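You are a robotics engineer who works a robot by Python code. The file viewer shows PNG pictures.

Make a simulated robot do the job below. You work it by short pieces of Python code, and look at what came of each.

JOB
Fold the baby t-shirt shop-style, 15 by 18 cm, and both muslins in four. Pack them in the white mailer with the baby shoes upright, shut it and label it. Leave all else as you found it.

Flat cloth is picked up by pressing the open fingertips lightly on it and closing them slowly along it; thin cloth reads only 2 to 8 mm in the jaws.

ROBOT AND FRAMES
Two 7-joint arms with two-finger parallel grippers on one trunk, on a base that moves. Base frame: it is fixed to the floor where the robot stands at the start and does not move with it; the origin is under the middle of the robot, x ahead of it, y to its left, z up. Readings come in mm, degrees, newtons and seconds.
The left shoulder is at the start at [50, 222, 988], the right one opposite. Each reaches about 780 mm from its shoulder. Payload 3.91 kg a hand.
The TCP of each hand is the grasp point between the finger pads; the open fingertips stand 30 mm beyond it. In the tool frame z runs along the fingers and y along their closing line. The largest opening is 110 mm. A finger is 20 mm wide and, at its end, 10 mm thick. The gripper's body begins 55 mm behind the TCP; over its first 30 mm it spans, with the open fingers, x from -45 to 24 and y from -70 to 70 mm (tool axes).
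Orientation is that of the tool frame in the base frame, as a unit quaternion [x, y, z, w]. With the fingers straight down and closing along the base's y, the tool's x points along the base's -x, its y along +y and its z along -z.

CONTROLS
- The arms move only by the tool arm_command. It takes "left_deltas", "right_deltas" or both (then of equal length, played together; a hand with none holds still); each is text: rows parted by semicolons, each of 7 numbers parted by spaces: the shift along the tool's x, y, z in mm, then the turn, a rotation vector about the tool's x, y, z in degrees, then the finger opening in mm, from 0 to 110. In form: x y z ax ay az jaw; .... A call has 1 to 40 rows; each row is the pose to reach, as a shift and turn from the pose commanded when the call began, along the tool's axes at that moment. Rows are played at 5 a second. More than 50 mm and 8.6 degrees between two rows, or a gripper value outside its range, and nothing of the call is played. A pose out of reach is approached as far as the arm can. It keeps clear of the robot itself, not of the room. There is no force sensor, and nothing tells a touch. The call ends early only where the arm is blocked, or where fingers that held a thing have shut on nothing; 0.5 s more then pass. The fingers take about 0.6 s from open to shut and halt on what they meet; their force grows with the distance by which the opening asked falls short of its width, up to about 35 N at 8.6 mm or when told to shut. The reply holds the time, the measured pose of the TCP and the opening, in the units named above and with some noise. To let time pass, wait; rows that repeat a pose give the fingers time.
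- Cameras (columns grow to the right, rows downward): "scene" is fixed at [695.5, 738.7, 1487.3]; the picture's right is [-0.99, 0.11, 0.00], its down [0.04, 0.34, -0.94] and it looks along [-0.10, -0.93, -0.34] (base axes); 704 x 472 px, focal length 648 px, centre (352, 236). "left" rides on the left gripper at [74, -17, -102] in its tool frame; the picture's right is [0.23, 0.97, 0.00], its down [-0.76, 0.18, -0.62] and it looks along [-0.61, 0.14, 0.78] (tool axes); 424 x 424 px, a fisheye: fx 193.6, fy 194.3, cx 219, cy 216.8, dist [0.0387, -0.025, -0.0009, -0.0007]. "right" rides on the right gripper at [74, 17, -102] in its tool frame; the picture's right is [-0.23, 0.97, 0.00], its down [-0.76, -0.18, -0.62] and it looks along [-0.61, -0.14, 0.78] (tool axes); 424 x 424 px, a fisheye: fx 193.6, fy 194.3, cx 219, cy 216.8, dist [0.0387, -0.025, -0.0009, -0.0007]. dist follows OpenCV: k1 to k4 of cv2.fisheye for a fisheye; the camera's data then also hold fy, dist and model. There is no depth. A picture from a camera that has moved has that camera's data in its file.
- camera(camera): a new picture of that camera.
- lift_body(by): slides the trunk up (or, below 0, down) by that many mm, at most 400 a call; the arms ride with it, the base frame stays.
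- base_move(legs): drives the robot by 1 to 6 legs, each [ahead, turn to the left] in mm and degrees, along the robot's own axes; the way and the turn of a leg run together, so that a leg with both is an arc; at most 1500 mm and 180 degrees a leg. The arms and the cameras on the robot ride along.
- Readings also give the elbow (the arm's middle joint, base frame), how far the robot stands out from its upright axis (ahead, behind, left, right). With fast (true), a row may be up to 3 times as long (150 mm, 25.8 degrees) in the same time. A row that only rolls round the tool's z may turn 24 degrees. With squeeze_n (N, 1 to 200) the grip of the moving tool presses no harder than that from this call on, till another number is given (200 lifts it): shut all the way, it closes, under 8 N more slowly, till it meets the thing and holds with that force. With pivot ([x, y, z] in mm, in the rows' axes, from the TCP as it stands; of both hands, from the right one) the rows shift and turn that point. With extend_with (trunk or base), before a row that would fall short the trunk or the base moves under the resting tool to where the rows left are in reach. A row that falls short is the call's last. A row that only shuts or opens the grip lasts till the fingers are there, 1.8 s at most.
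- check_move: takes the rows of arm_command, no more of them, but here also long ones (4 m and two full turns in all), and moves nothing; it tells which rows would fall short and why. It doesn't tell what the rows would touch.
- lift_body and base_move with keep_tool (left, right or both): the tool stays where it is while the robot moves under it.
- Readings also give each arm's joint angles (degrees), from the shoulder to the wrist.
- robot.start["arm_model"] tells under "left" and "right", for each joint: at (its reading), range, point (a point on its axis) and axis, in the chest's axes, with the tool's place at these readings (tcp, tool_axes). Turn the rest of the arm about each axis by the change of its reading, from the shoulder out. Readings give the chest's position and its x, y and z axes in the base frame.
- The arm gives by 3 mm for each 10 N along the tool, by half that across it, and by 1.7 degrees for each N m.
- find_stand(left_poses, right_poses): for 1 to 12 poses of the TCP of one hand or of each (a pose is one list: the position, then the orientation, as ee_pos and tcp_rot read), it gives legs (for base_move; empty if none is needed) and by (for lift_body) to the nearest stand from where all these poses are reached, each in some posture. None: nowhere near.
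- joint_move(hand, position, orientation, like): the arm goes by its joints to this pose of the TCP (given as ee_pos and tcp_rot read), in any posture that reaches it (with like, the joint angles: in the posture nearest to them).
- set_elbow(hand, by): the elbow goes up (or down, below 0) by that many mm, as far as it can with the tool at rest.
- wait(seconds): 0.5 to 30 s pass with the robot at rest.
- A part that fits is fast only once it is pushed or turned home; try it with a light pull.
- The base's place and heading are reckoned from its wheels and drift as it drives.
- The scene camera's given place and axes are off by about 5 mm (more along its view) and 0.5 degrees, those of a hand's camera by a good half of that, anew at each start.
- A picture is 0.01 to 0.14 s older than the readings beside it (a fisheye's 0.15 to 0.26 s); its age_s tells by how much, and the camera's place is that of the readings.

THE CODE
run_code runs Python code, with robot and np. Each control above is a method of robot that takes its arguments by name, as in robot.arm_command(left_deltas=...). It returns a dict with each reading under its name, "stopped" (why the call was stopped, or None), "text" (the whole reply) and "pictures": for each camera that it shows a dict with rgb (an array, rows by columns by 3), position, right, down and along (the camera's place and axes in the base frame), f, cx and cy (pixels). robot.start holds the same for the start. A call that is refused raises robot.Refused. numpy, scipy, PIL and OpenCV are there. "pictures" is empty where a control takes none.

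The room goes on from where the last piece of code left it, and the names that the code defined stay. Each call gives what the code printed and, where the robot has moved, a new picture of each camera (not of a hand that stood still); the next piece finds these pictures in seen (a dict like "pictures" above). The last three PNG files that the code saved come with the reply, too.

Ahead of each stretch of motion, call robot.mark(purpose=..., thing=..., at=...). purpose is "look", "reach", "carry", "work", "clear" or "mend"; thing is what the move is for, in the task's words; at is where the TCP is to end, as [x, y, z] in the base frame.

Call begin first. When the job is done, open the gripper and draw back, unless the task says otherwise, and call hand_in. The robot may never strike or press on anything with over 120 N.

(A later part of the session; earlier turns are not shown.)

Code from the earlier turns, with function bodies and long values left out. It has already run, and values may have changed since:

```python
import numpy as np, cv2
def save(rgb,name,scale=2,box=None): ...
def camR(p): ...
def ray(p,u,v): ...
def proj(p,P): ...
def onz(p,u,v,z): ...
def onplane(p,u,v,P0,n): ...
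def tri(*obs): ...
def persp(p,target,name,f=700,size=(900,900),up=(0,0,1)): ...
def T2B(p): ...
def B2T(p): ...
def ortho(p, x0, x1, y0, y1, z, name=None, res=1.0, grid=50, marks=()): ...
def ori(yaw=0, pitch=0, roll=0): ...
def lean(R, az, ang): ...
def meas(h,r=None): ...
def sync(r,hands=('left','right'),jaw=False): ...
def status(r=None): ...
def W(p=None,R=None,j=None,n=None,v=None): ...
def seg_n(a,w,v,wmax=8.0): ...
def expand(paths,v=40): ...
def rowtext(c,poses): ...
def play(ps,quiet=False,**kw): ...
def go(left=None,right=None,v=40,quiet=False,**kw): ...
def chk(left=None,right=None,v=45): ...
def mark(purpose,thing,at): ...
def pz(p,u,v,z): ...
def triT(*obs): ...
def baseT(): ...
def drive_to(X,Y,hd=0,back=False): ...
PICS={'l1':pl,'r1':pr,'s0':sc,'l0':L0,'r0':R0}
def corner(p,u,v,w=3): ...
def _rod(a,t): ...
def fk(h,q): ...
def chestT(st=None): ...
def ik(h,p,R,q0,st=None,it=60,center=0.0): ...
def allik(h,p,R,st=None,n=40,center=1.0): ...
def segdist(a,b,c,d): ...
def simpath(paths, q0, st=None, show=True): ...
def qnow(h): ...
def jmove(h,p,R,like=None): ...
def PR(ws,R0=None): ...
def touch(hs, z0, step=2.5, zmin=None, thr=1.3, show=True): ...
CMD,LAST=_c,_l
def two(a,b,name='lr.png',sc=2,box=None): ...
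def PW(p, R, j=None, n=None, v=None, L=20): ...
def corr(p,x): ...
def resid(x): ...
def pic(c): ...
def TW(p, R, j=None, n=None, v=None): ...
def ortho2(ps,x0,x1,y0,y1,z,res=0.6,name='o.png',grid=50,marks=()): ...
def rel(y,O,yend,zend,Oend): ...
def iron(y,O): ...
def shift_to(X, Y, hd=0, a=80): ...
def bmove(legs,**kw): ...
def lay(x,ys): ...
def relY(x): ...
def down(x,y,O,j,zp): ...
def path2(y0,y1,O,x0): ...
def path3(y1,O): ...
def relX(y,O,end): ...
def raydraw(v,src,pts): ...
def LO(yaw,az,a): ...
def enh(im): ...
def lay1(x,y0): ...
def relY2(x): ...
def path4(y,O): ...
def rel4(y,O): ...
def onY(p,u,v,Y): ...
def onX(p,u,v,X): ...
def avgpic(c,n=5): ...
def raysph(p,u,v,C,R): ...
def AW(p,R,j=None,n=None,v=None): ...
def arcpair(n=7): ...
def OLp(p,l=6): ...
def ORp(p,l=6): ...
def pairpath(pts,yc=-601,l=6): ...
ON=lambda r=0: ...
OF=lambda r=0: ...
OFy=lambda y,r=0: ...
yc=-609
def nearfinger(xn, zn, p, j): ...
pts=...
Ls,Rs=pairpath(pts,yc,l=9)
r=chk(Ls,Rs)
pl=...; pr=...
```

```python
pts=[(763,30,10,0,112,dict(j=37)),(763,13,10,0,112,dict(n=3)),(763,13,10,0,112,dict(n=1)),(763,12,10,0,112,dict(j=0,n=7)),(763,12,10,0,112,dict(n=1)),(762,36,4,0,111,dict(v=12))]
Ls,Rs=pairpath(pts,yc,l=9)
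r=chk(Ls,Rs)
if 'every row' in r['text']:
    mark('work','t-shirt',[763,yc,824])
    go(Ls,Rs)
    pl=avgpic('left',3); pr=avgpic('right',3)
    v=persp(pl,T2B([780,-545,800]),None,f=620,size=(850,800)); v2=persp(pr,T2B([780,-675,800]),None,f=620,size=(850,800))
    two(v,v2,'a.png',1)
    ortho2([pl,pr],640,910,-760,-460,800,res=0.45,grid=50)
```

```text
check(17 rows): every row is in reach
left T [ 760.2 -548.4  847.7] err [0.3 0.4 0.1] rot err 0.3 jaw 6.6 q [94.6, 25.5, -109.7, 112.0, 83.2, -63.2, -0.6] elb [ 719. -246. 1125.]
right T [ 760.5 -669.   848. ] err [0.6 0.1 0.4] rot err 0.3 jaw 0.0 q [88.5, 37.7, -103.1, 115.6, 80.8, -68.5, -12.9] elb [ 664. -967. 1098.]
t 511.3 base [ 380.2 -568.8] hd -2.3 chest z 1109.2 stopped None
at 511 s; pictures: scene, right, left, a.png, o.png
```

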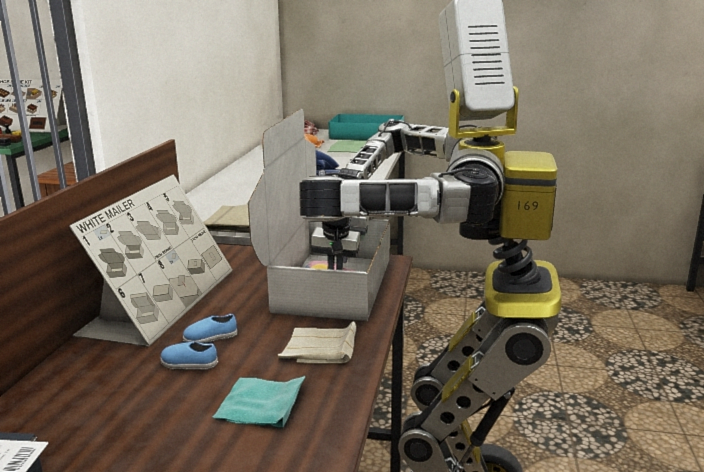

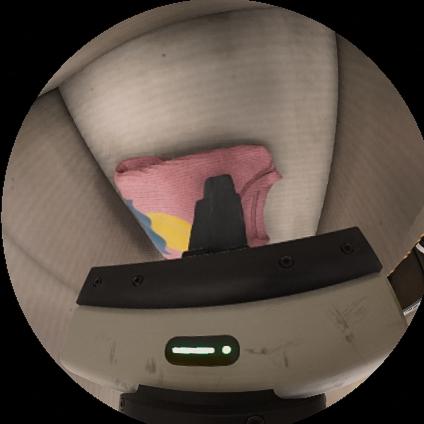

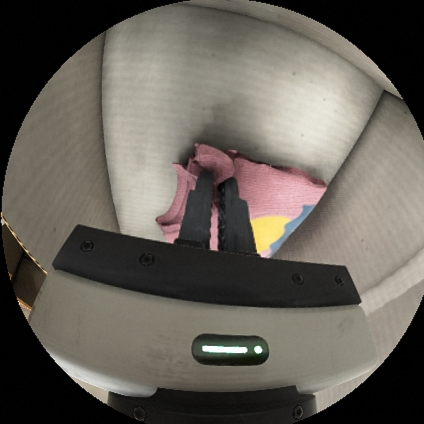

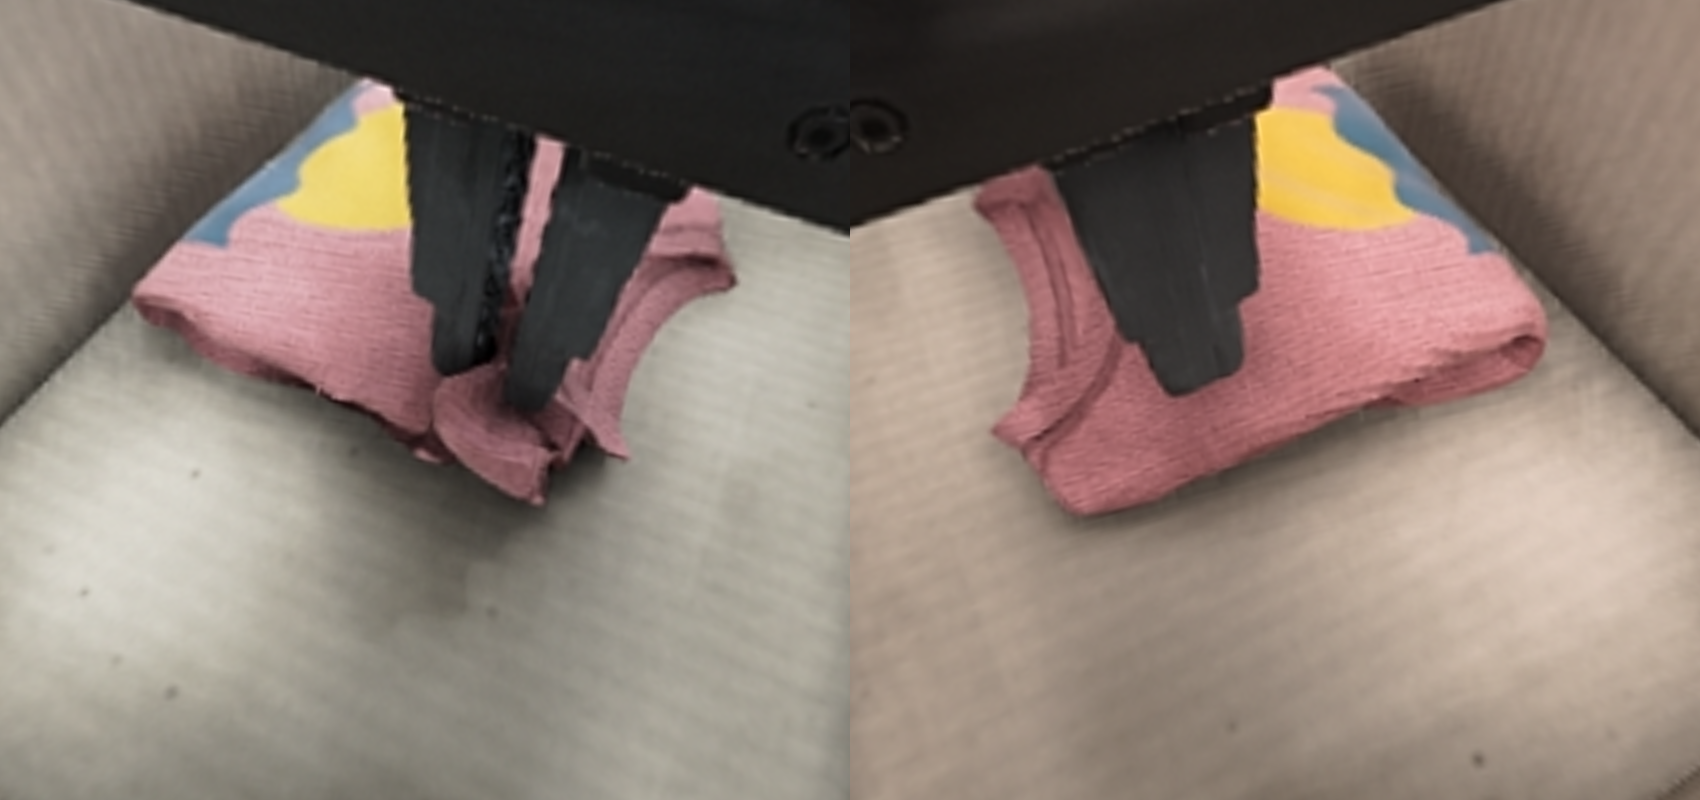

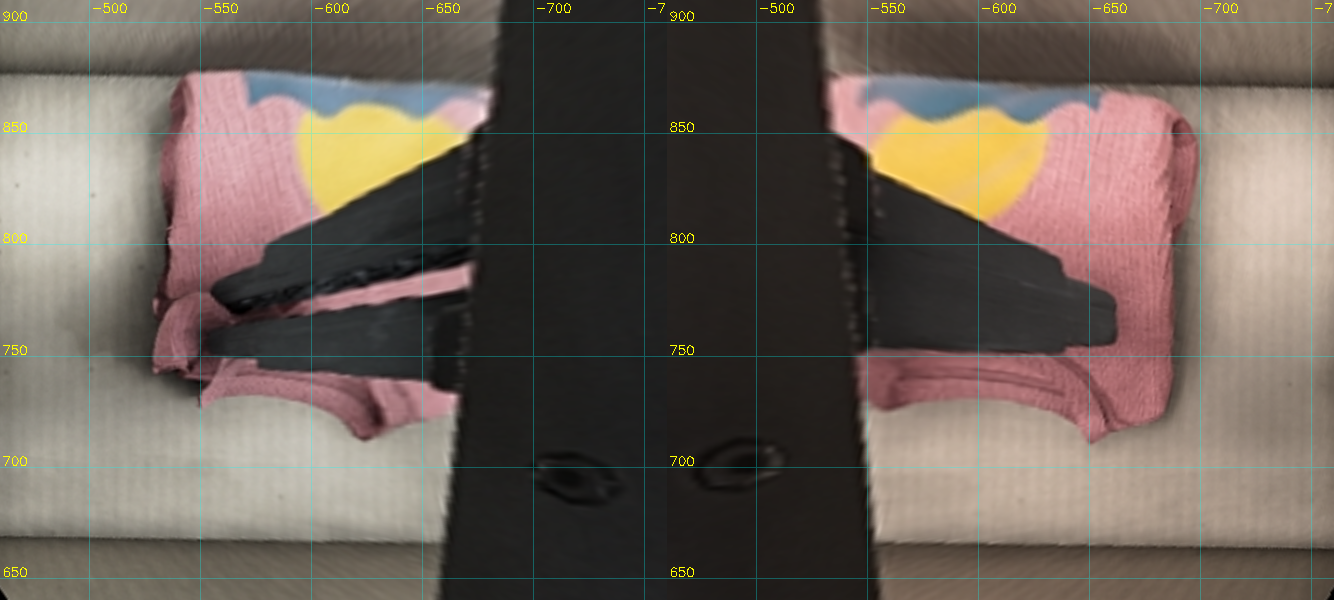

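```python
R=[TW([758,-665,30],ORp(8,9),38,n=3),TW([758,-665,8.5],ORp(8,9),n=3),W(n=1),W(j=0,n=7),W(n=1),TW([758,-665,36],ORp(4,9),v=12)]
r=chk(None,R)
if 'every row' in r['text']:
    mark('mend','t-shirt',[758,-665,820])
    go(None,R)
    pl=avgpic('left',3); pr=avgpic('right',3)
    v=persp(pl,T2B([780,-545,800]),None,f=620,size=(850,800)); v2=persp(pr,T2B([780,-675,800]),None,f=620,size=(850,800))
    two(v,v2,'a.png',1)
```

```text
check(18 rows): every row is in reach
left T [ 760.2 -548.3  847.6] err [0.3 0.5 0. ] rot err 0.2 jaw 6.6 q [94.6, 25.5, -109.7, 112.0, 83.1, -63.2, -0.5] elb [ 719. -246. 1125.]
right T [ 756.3 -669.2  847.5] err [ 0.4  0.5 -0.1] rot err 0.3 jaw 2.1 q [87.8, 38.3, -102.6, 116.7, 79.9, -68.6, -12.2] elb [ 661. -969. 1095.]
t 515.8 base [ 380.2 -568.8] hd -2.3 chest z 1109.2 stopped None
at 516 s; pictures: scene, right, a.png
```

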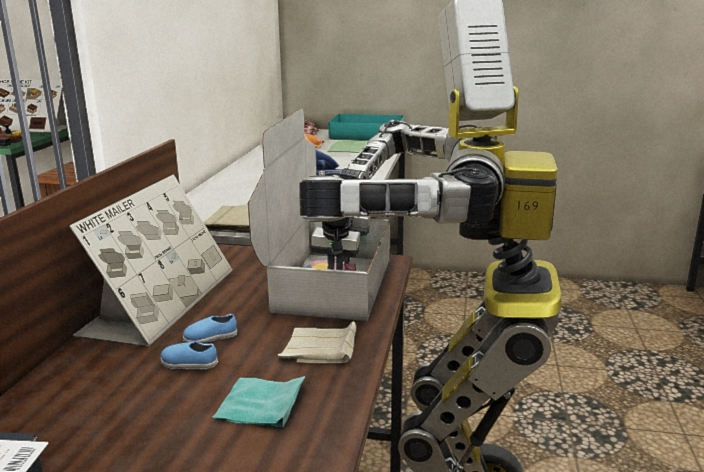

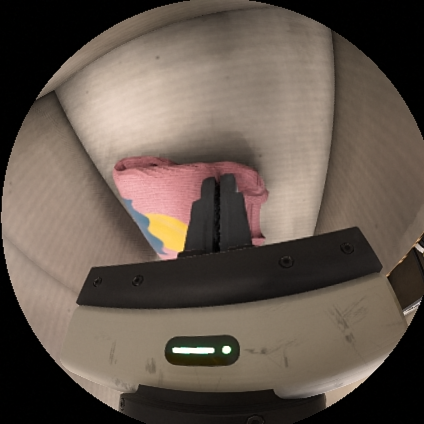

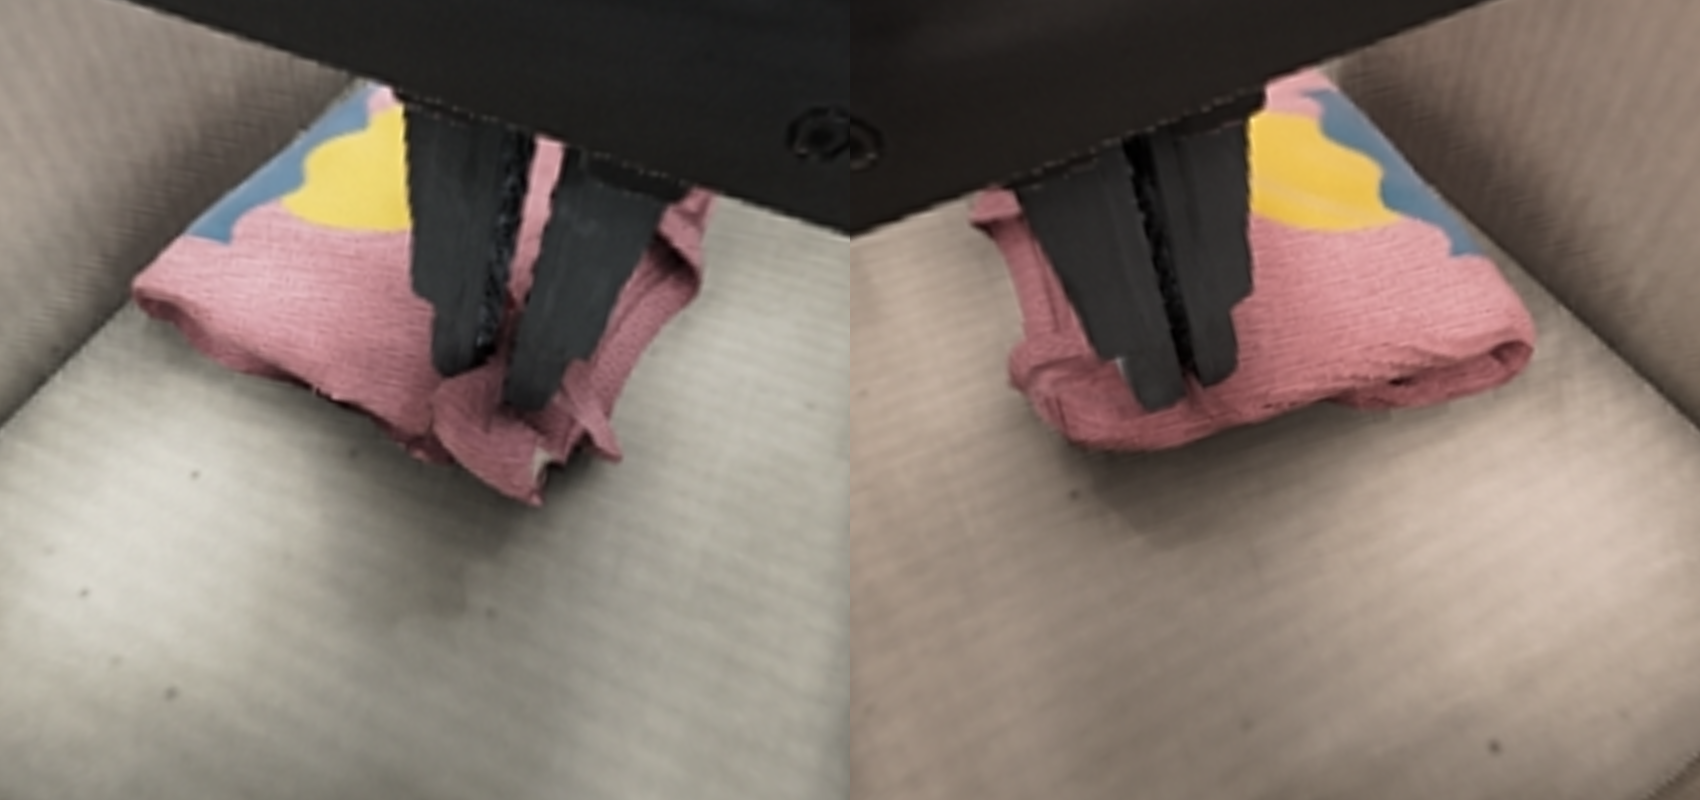

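```python
L=[TW([748,-553.5,44],OLp(-2,9),n=2),TW([734,-553.5,32],OLp(-7,9),n=2)]
R=[TW([745,-665,44],ORp(-2,9),n=2),TW([732,-665,32],ORp(-7,9),n=2)]
r=chk(L,R)
if 'every row' in r['text']:
    mark('work','t-shirt',[734,yc,844])
    go(L,R)
    pl=avgpic('left',3); pr=avgpic('right',3)
    v=persp(pl,T2B([770,-545,800]),None,f=620,size=(850,800)); v2=persp(pr,T2B([770,-675,800]),None,f=620,size=(850,800))
    two(v,v2,'a.png',1)
    ortho2([pl,pr],640,910,-760,-460,800,res=0.45,grid=50)
```

```text
check(4 rows): every row is in reach
left T [ 737.2 -548.8  843.2] err [-0.4 -0.  -0.2] rot err 0.2 jaw 6.4 q [91.8, 25.8, -107.3, 108.9, 94.5, -65.6, -6.9] elb [ 719. -245. 1111.]
right T [ 736.  -668.8  843.7] err [0.4 0.9 0.3] rot err 0.1 jaw 2.1 q [87.5, 37.1, -102.6, 112.9, 92.1, -71.1, -17.3] elb [ 665. -965. 1093.]
t 517.1 base [ 380.2 -568.8] hd -2.3 chest z 1108.4 stopped None
at 517 s; pictures: scene, right, left, a.png, o.png
```

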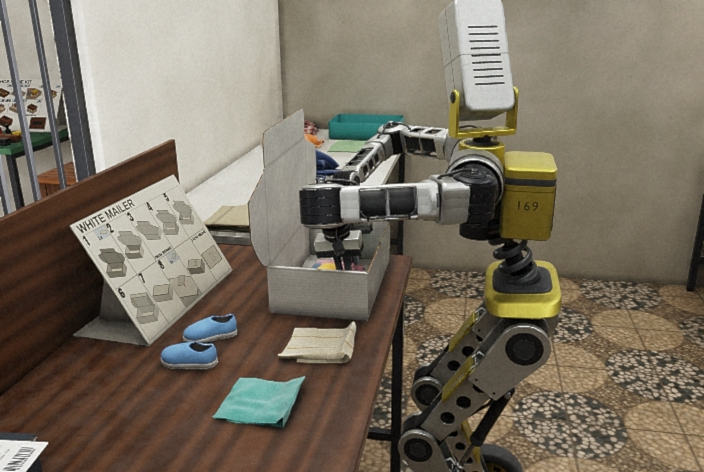

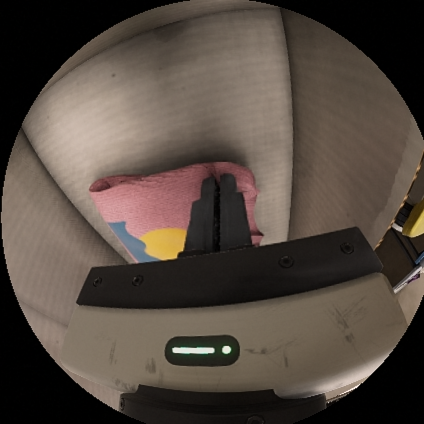

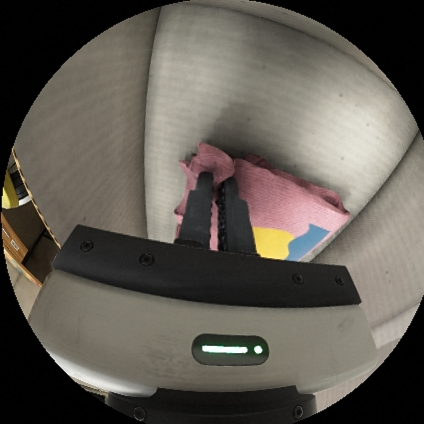

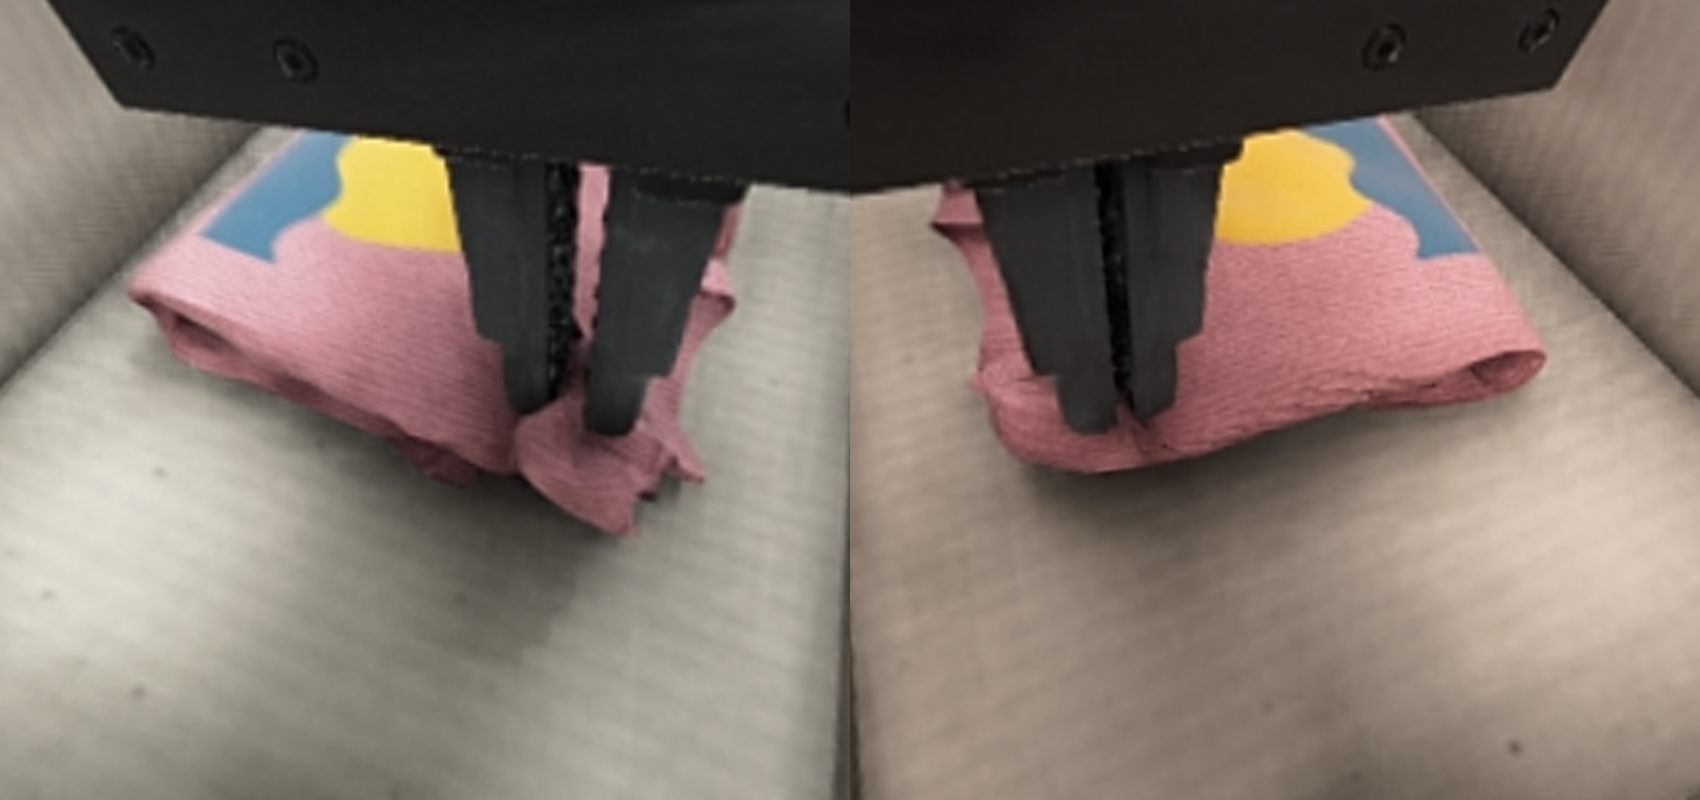

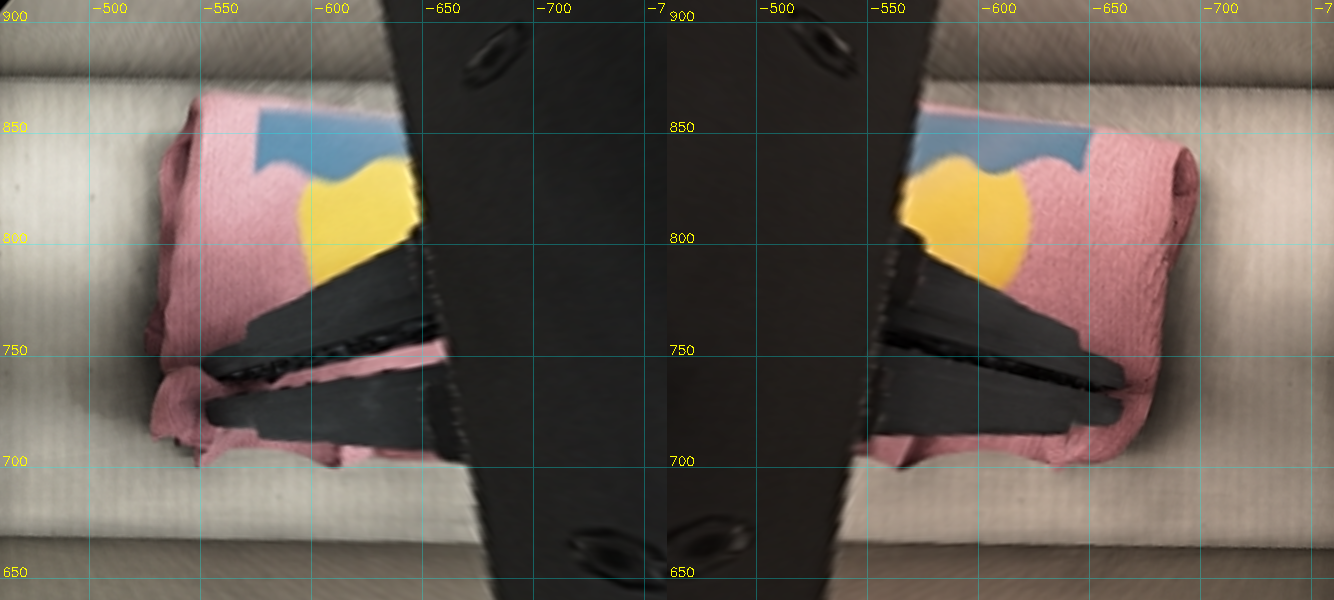

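```python
pts=[(733,15,-7,0,111,dict(n=2)),(729,14,-7,0,111,dict(j=26,n=3)),(733,42,-5,0,111,dict(j=34,n=2)),(758,45,4,0,108,dict(j=72,n=2)),(758,18,4,0,108,dict(n=2)),(758,5,4,0,108,dict(n=2)),(758,5,4,0,108,dict(n=1)),(742,5,3,0,108,dict(j=104,n=7))]
Ls,Rs=pairpath(pts,yc,l=9)
r=chk(Ls,Rs)
if 'every row' in r['text']:
    mark('work','t-shirt',[742,yc,817])
    go(Ls,Rs)
    pl=avgpic('left',3); pr=avgpic('right',3)
    v=persp(pl,T2B([760,-545,795]),None,f=520,size=(850,800)); v2=persp(pr,T2B([760,-675,795]),None,f=520,size=(850,800))
    two(v,v2,'a.png',1)
    ortho2([pl,pr],640,910,-760,-460,795,res=0.45,grid=50)
```

```text
check(21 rows): every row is in reach
left T [ 742.3 -550.9  819.7] err [ 1.9 -0.5  3.1] rot err 0.2 jaw 103.0 q [91.6, 24.4, -112.0, 113.1, 78.9, -61.1, 3.3] elb [ 721. -252. 1109.]
right T [ 742.6 -667.3  819.4] err [2.1 0.4 2.8] rot err 0.4 jaw 103.4 q [85.1, 37.7, -105.3, 117.3, 76.2, -66.1, -10.2] elb [ 662. -967. 1082.]
t 521.8 base [ 380.2 -568.8] hd -2.3 chest z 1108.3 stopped None
at 522 s; pictures: scene, right, left, a.png, o.png
```

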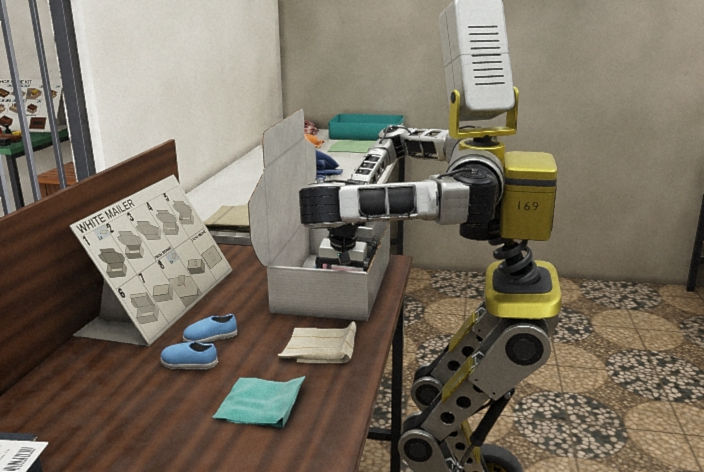

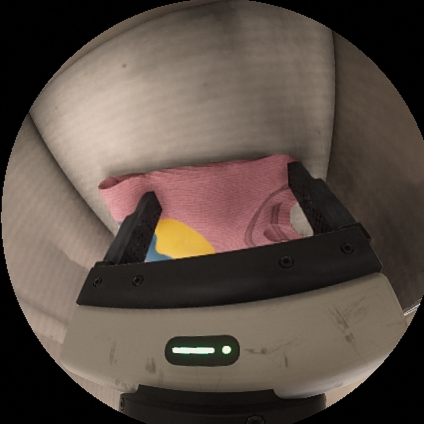

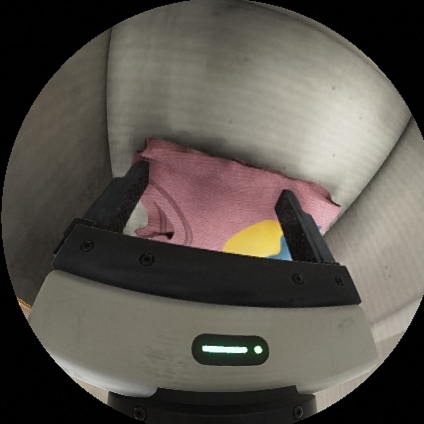

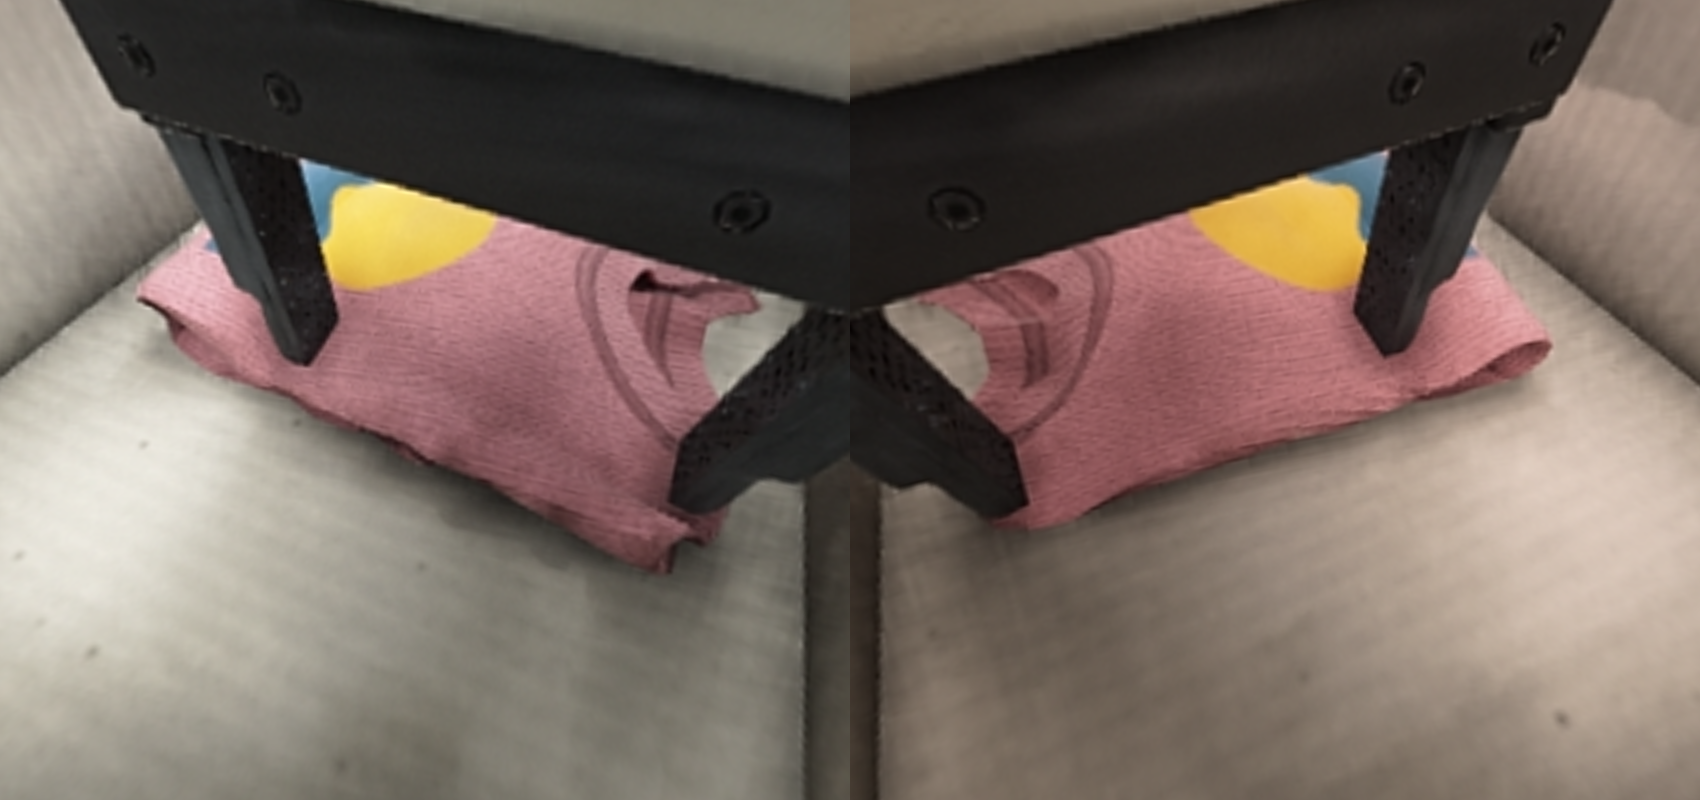

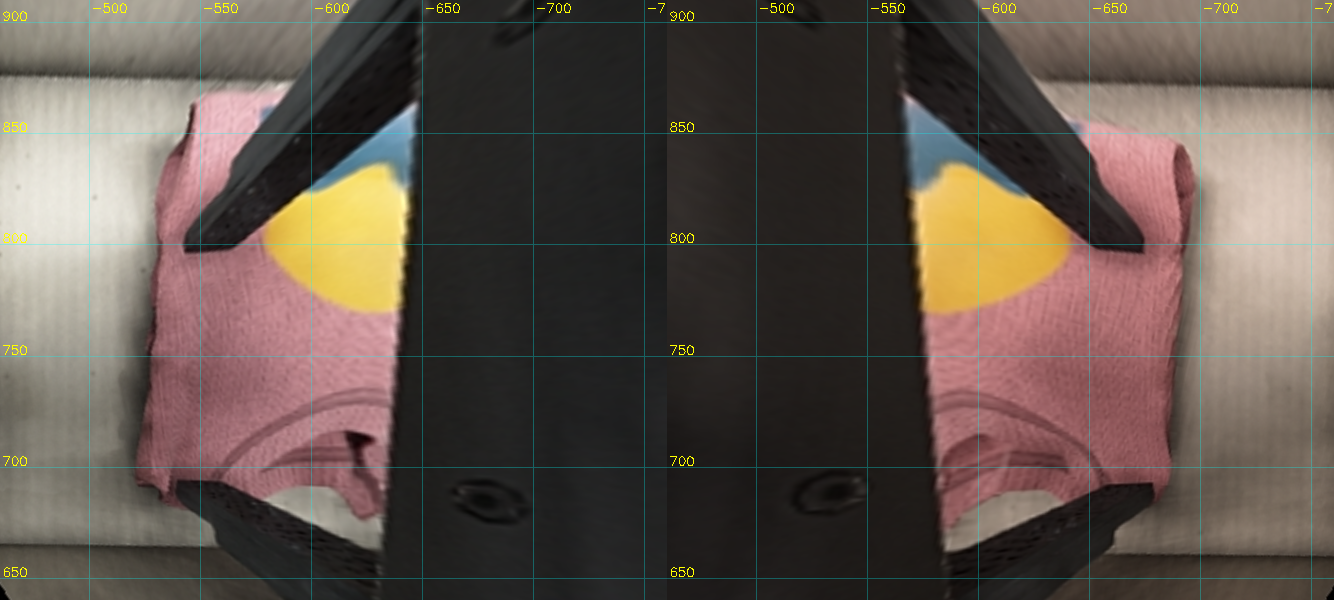

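```python
Ls,Rs=pairpath([(742,5,3,0,108,dict(n=5)),(743,22,3,0,108,dict(n=4)),(745,55,2,0,110,dict(v=20)),(745,200,0,20,150,dict(j=90))],yc,l=9)
mark('clear','t-shirt',[745,yc,1010])
go(Ls,Rs)
pl=avgpic('left',3); pr=avgpic('right',3); PICS['l36']=pl;PICS['r36']=pr
ortho2([pl,pr],650,910,-760,-460,800,res=0.38,grid=50)
ortho2([pl],620,1100,-450,50,790,res=0.6,grid=50,name='b.png')
```

```text
left T [ 745.  -509.3 1011.8] err [0.  0.  0.2] rot err 0.2 jaw 90.4 q [111.0, 35.9, -95.3, 115.7, 109.8, -80.1, -8.9] elb [ 681. -198. 1198.]
right T [ 745.1 -669.  1010.8] err [ 0.1 -0.3 -0.8] rot err 0.1 jaw 89.9 q [105.7, 38.8, -89.9, 115.3, 107.5, -85.0, -15.0] elb [ 652. -971. 1175.]
t 525.8 base [ 380.2 -568.8] hd -2.3 chest z 1108.6 stopped None
at 526 s; pictures: scene, right, left, o.png, b.png
```

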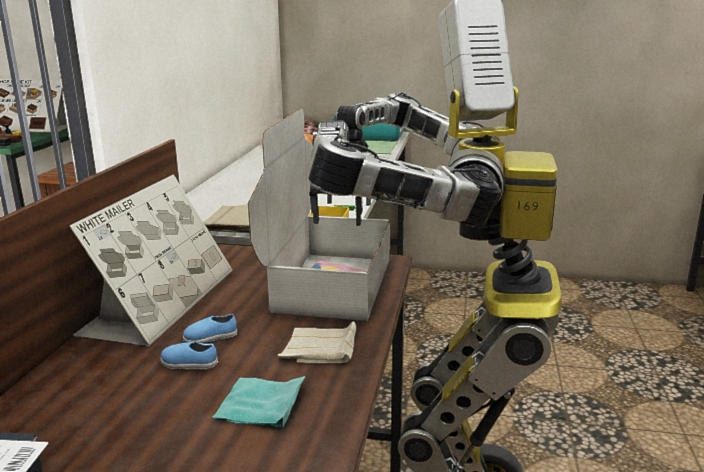

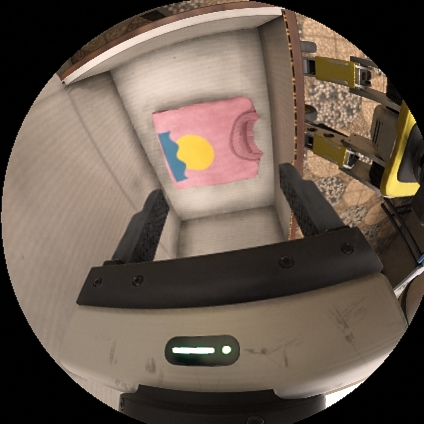

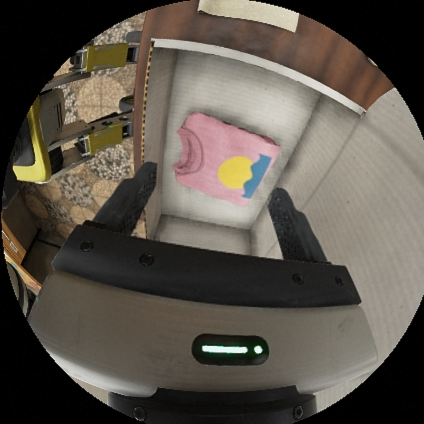

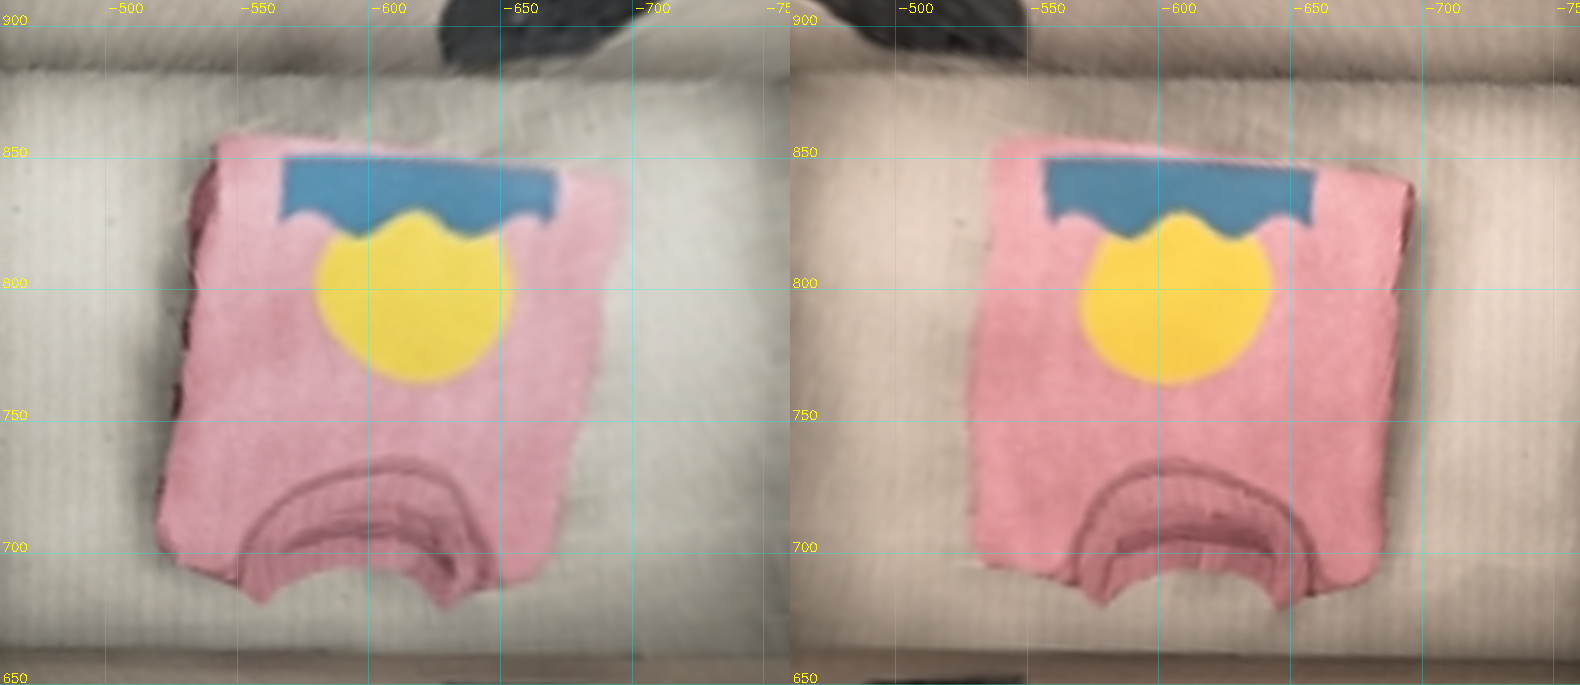

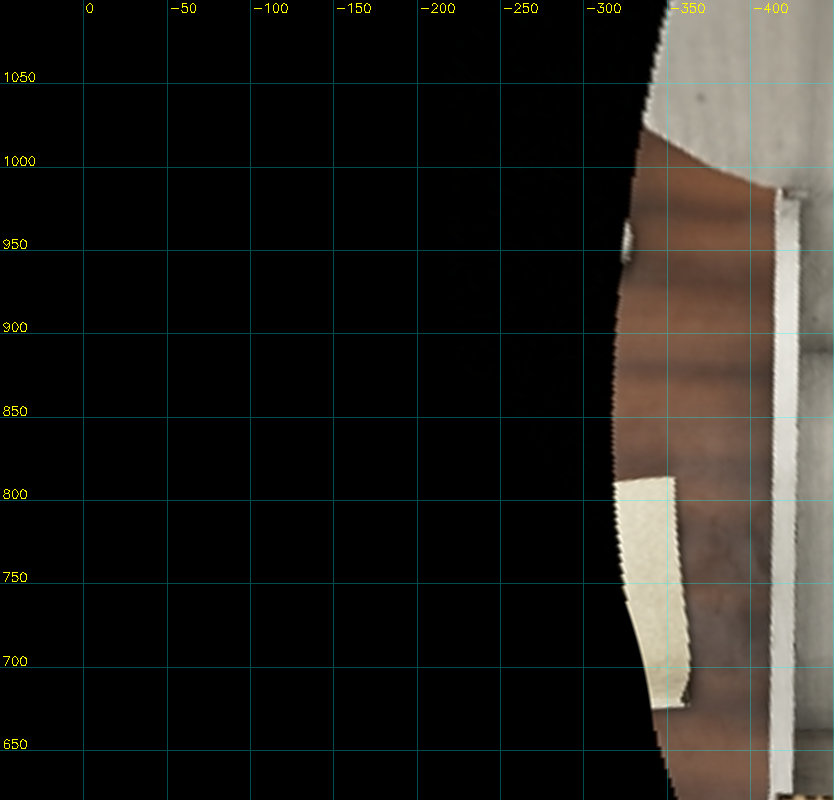

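```python
legs=shift_to(398,-150,0,200); print(legs)
mark('reach','green muslin',[770,-110,1010])
r=bmove(legs)
pl=avgpic('left',3); pr=avgpic('right',3); PICS['l37']=pl;PICS['r37']=pr
ortho2([pl,pr],620,1100,-420,60,786,res=0.55,grid=50)
v3=persp(avgpic('scene',5),T2B([790,-150,790]),'c.png',f=3200,size=(1100,800))
```

```text
[[-200, 89.6061504024039], [415.9837331108004, 0], [200, -87.3061504024039]]
left T [ 764.7  -74.  1011.2] err [0. 0. 0.] rot err 0.0 jaw 90.4 q [110.9, 35.9, -95.2, 115.7, 109.7, -80.3, -8.9] elb [ 689.  235. 1197.]
right T [ 771.1 -234.2 1010.5] err [0. 0. 0.] rot err 0.0 jaw 89.9 q [105.6, 38.8, -89.8, 115.4, 107.4, -85.1, -15.0] elb [ 688. -539. 1174.]
t 535.8 base [ 402.8 -145.2] hd 0.3 chest z 1108.7 stopped None
at 536 s; pictures: scene, right, left, o.png, c.png
```

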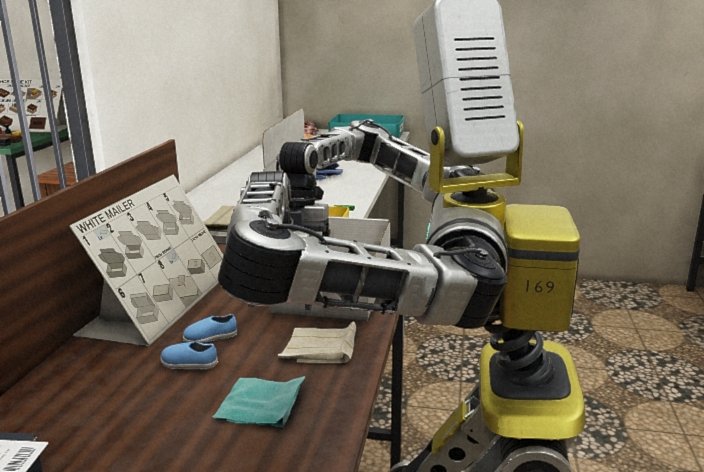

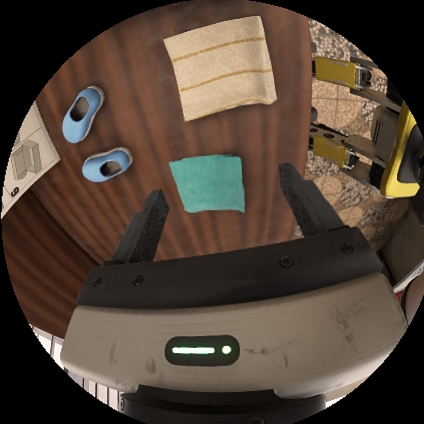

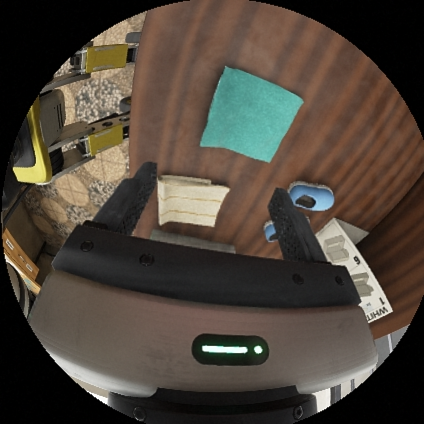

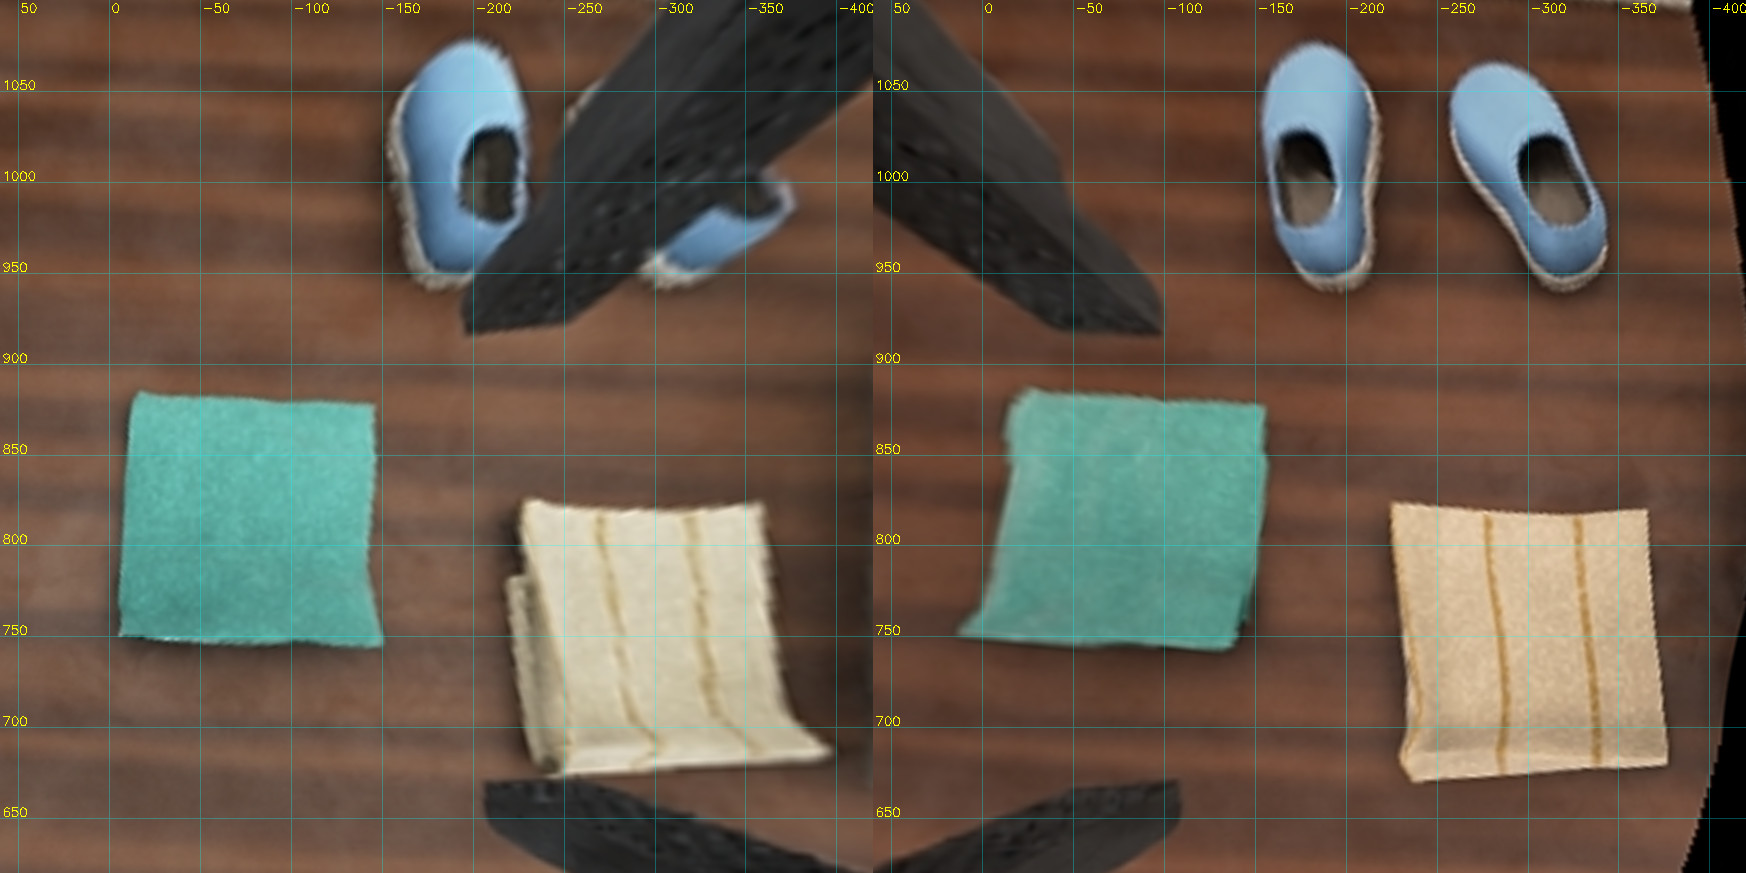

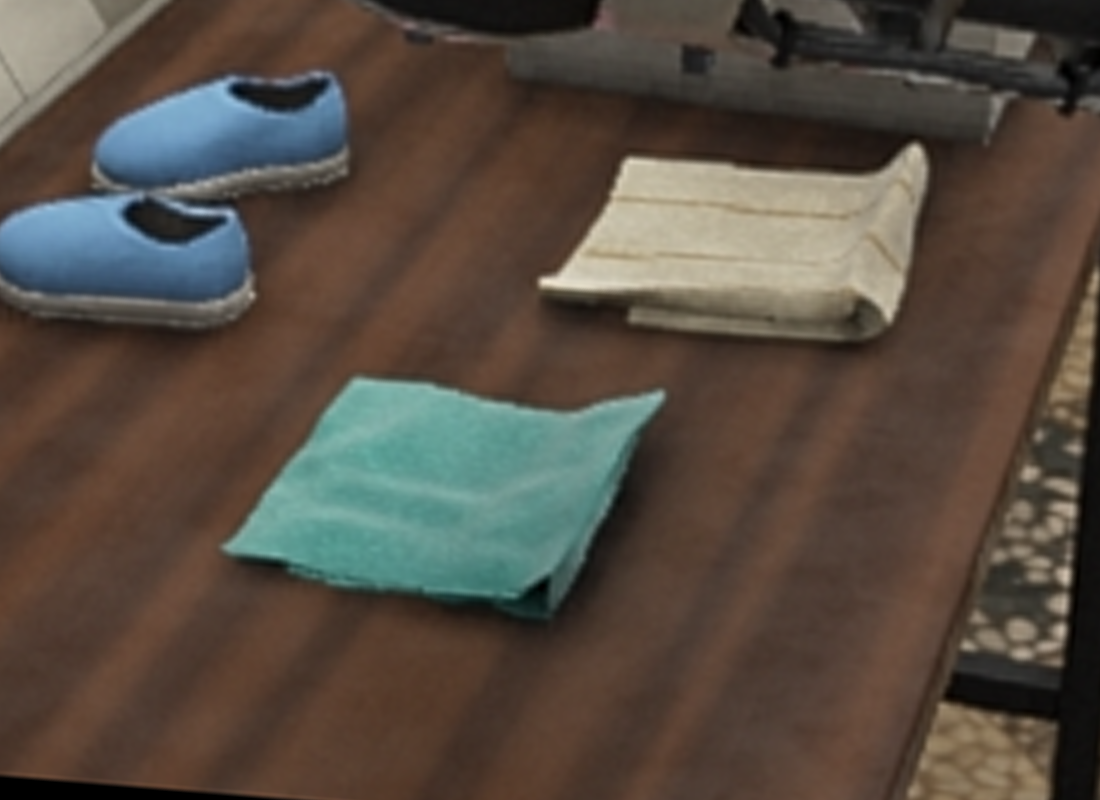

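```python
L=[TW([750,-23,50],OLp(0,9),36),TW([750,-23,5],OLp(0,9),v=16),W(j=0,n=5),W(n=1),TW([765,-22,60],OLp(0,9),v=22)]
R=[TW([746,-123,50],ORp(0,9),36),TW([746,-123,5],ORp(0,9),v=16),W(j=0,n=5),W(n=1),TW([763,-124,60],ORp(0,9),v=22)]
r=chk(L,R)
if 'every row' in r['text']:
    mark('reach','green muslin',[748,-73,817])
    go(L,R)
    pl=avgpic('left',2); pr=avgpic('right',2)
    v=persp(pl,T2B([785,-15,810]),None,f=620,size=(850,800)); v2=persp(pr,T2B([785,-135,810]),None,f=620,size=(850,800))
    two(v,v2,'a.png',1)
```

```text
check(17 rows): every row is in reach
left T [764.4 -17.6 872. ] err [-0.6 -0.3  0.4] rot err 0.2 jaw 3.4 q [96.3, 45.8, -107.8, 121.0, 89.4, -67.6, -15.8] elb [ 672.  277. 1129.]
right T [ 762.5 -127.9  872.4] err [-0.5  0.8  0.8] rot err 0.3 jaw 2.2 q [90.8, 18.1, -100.5, 107.8, 87.5, -70.9, 0.3] elb [ 742. -441. 1111.]
t 540.5 base [ 402.6 -145.1] hd 0.4 chest z 1110.7 stopped None
at 541 s; pictures: scene, right, left, a.png
```

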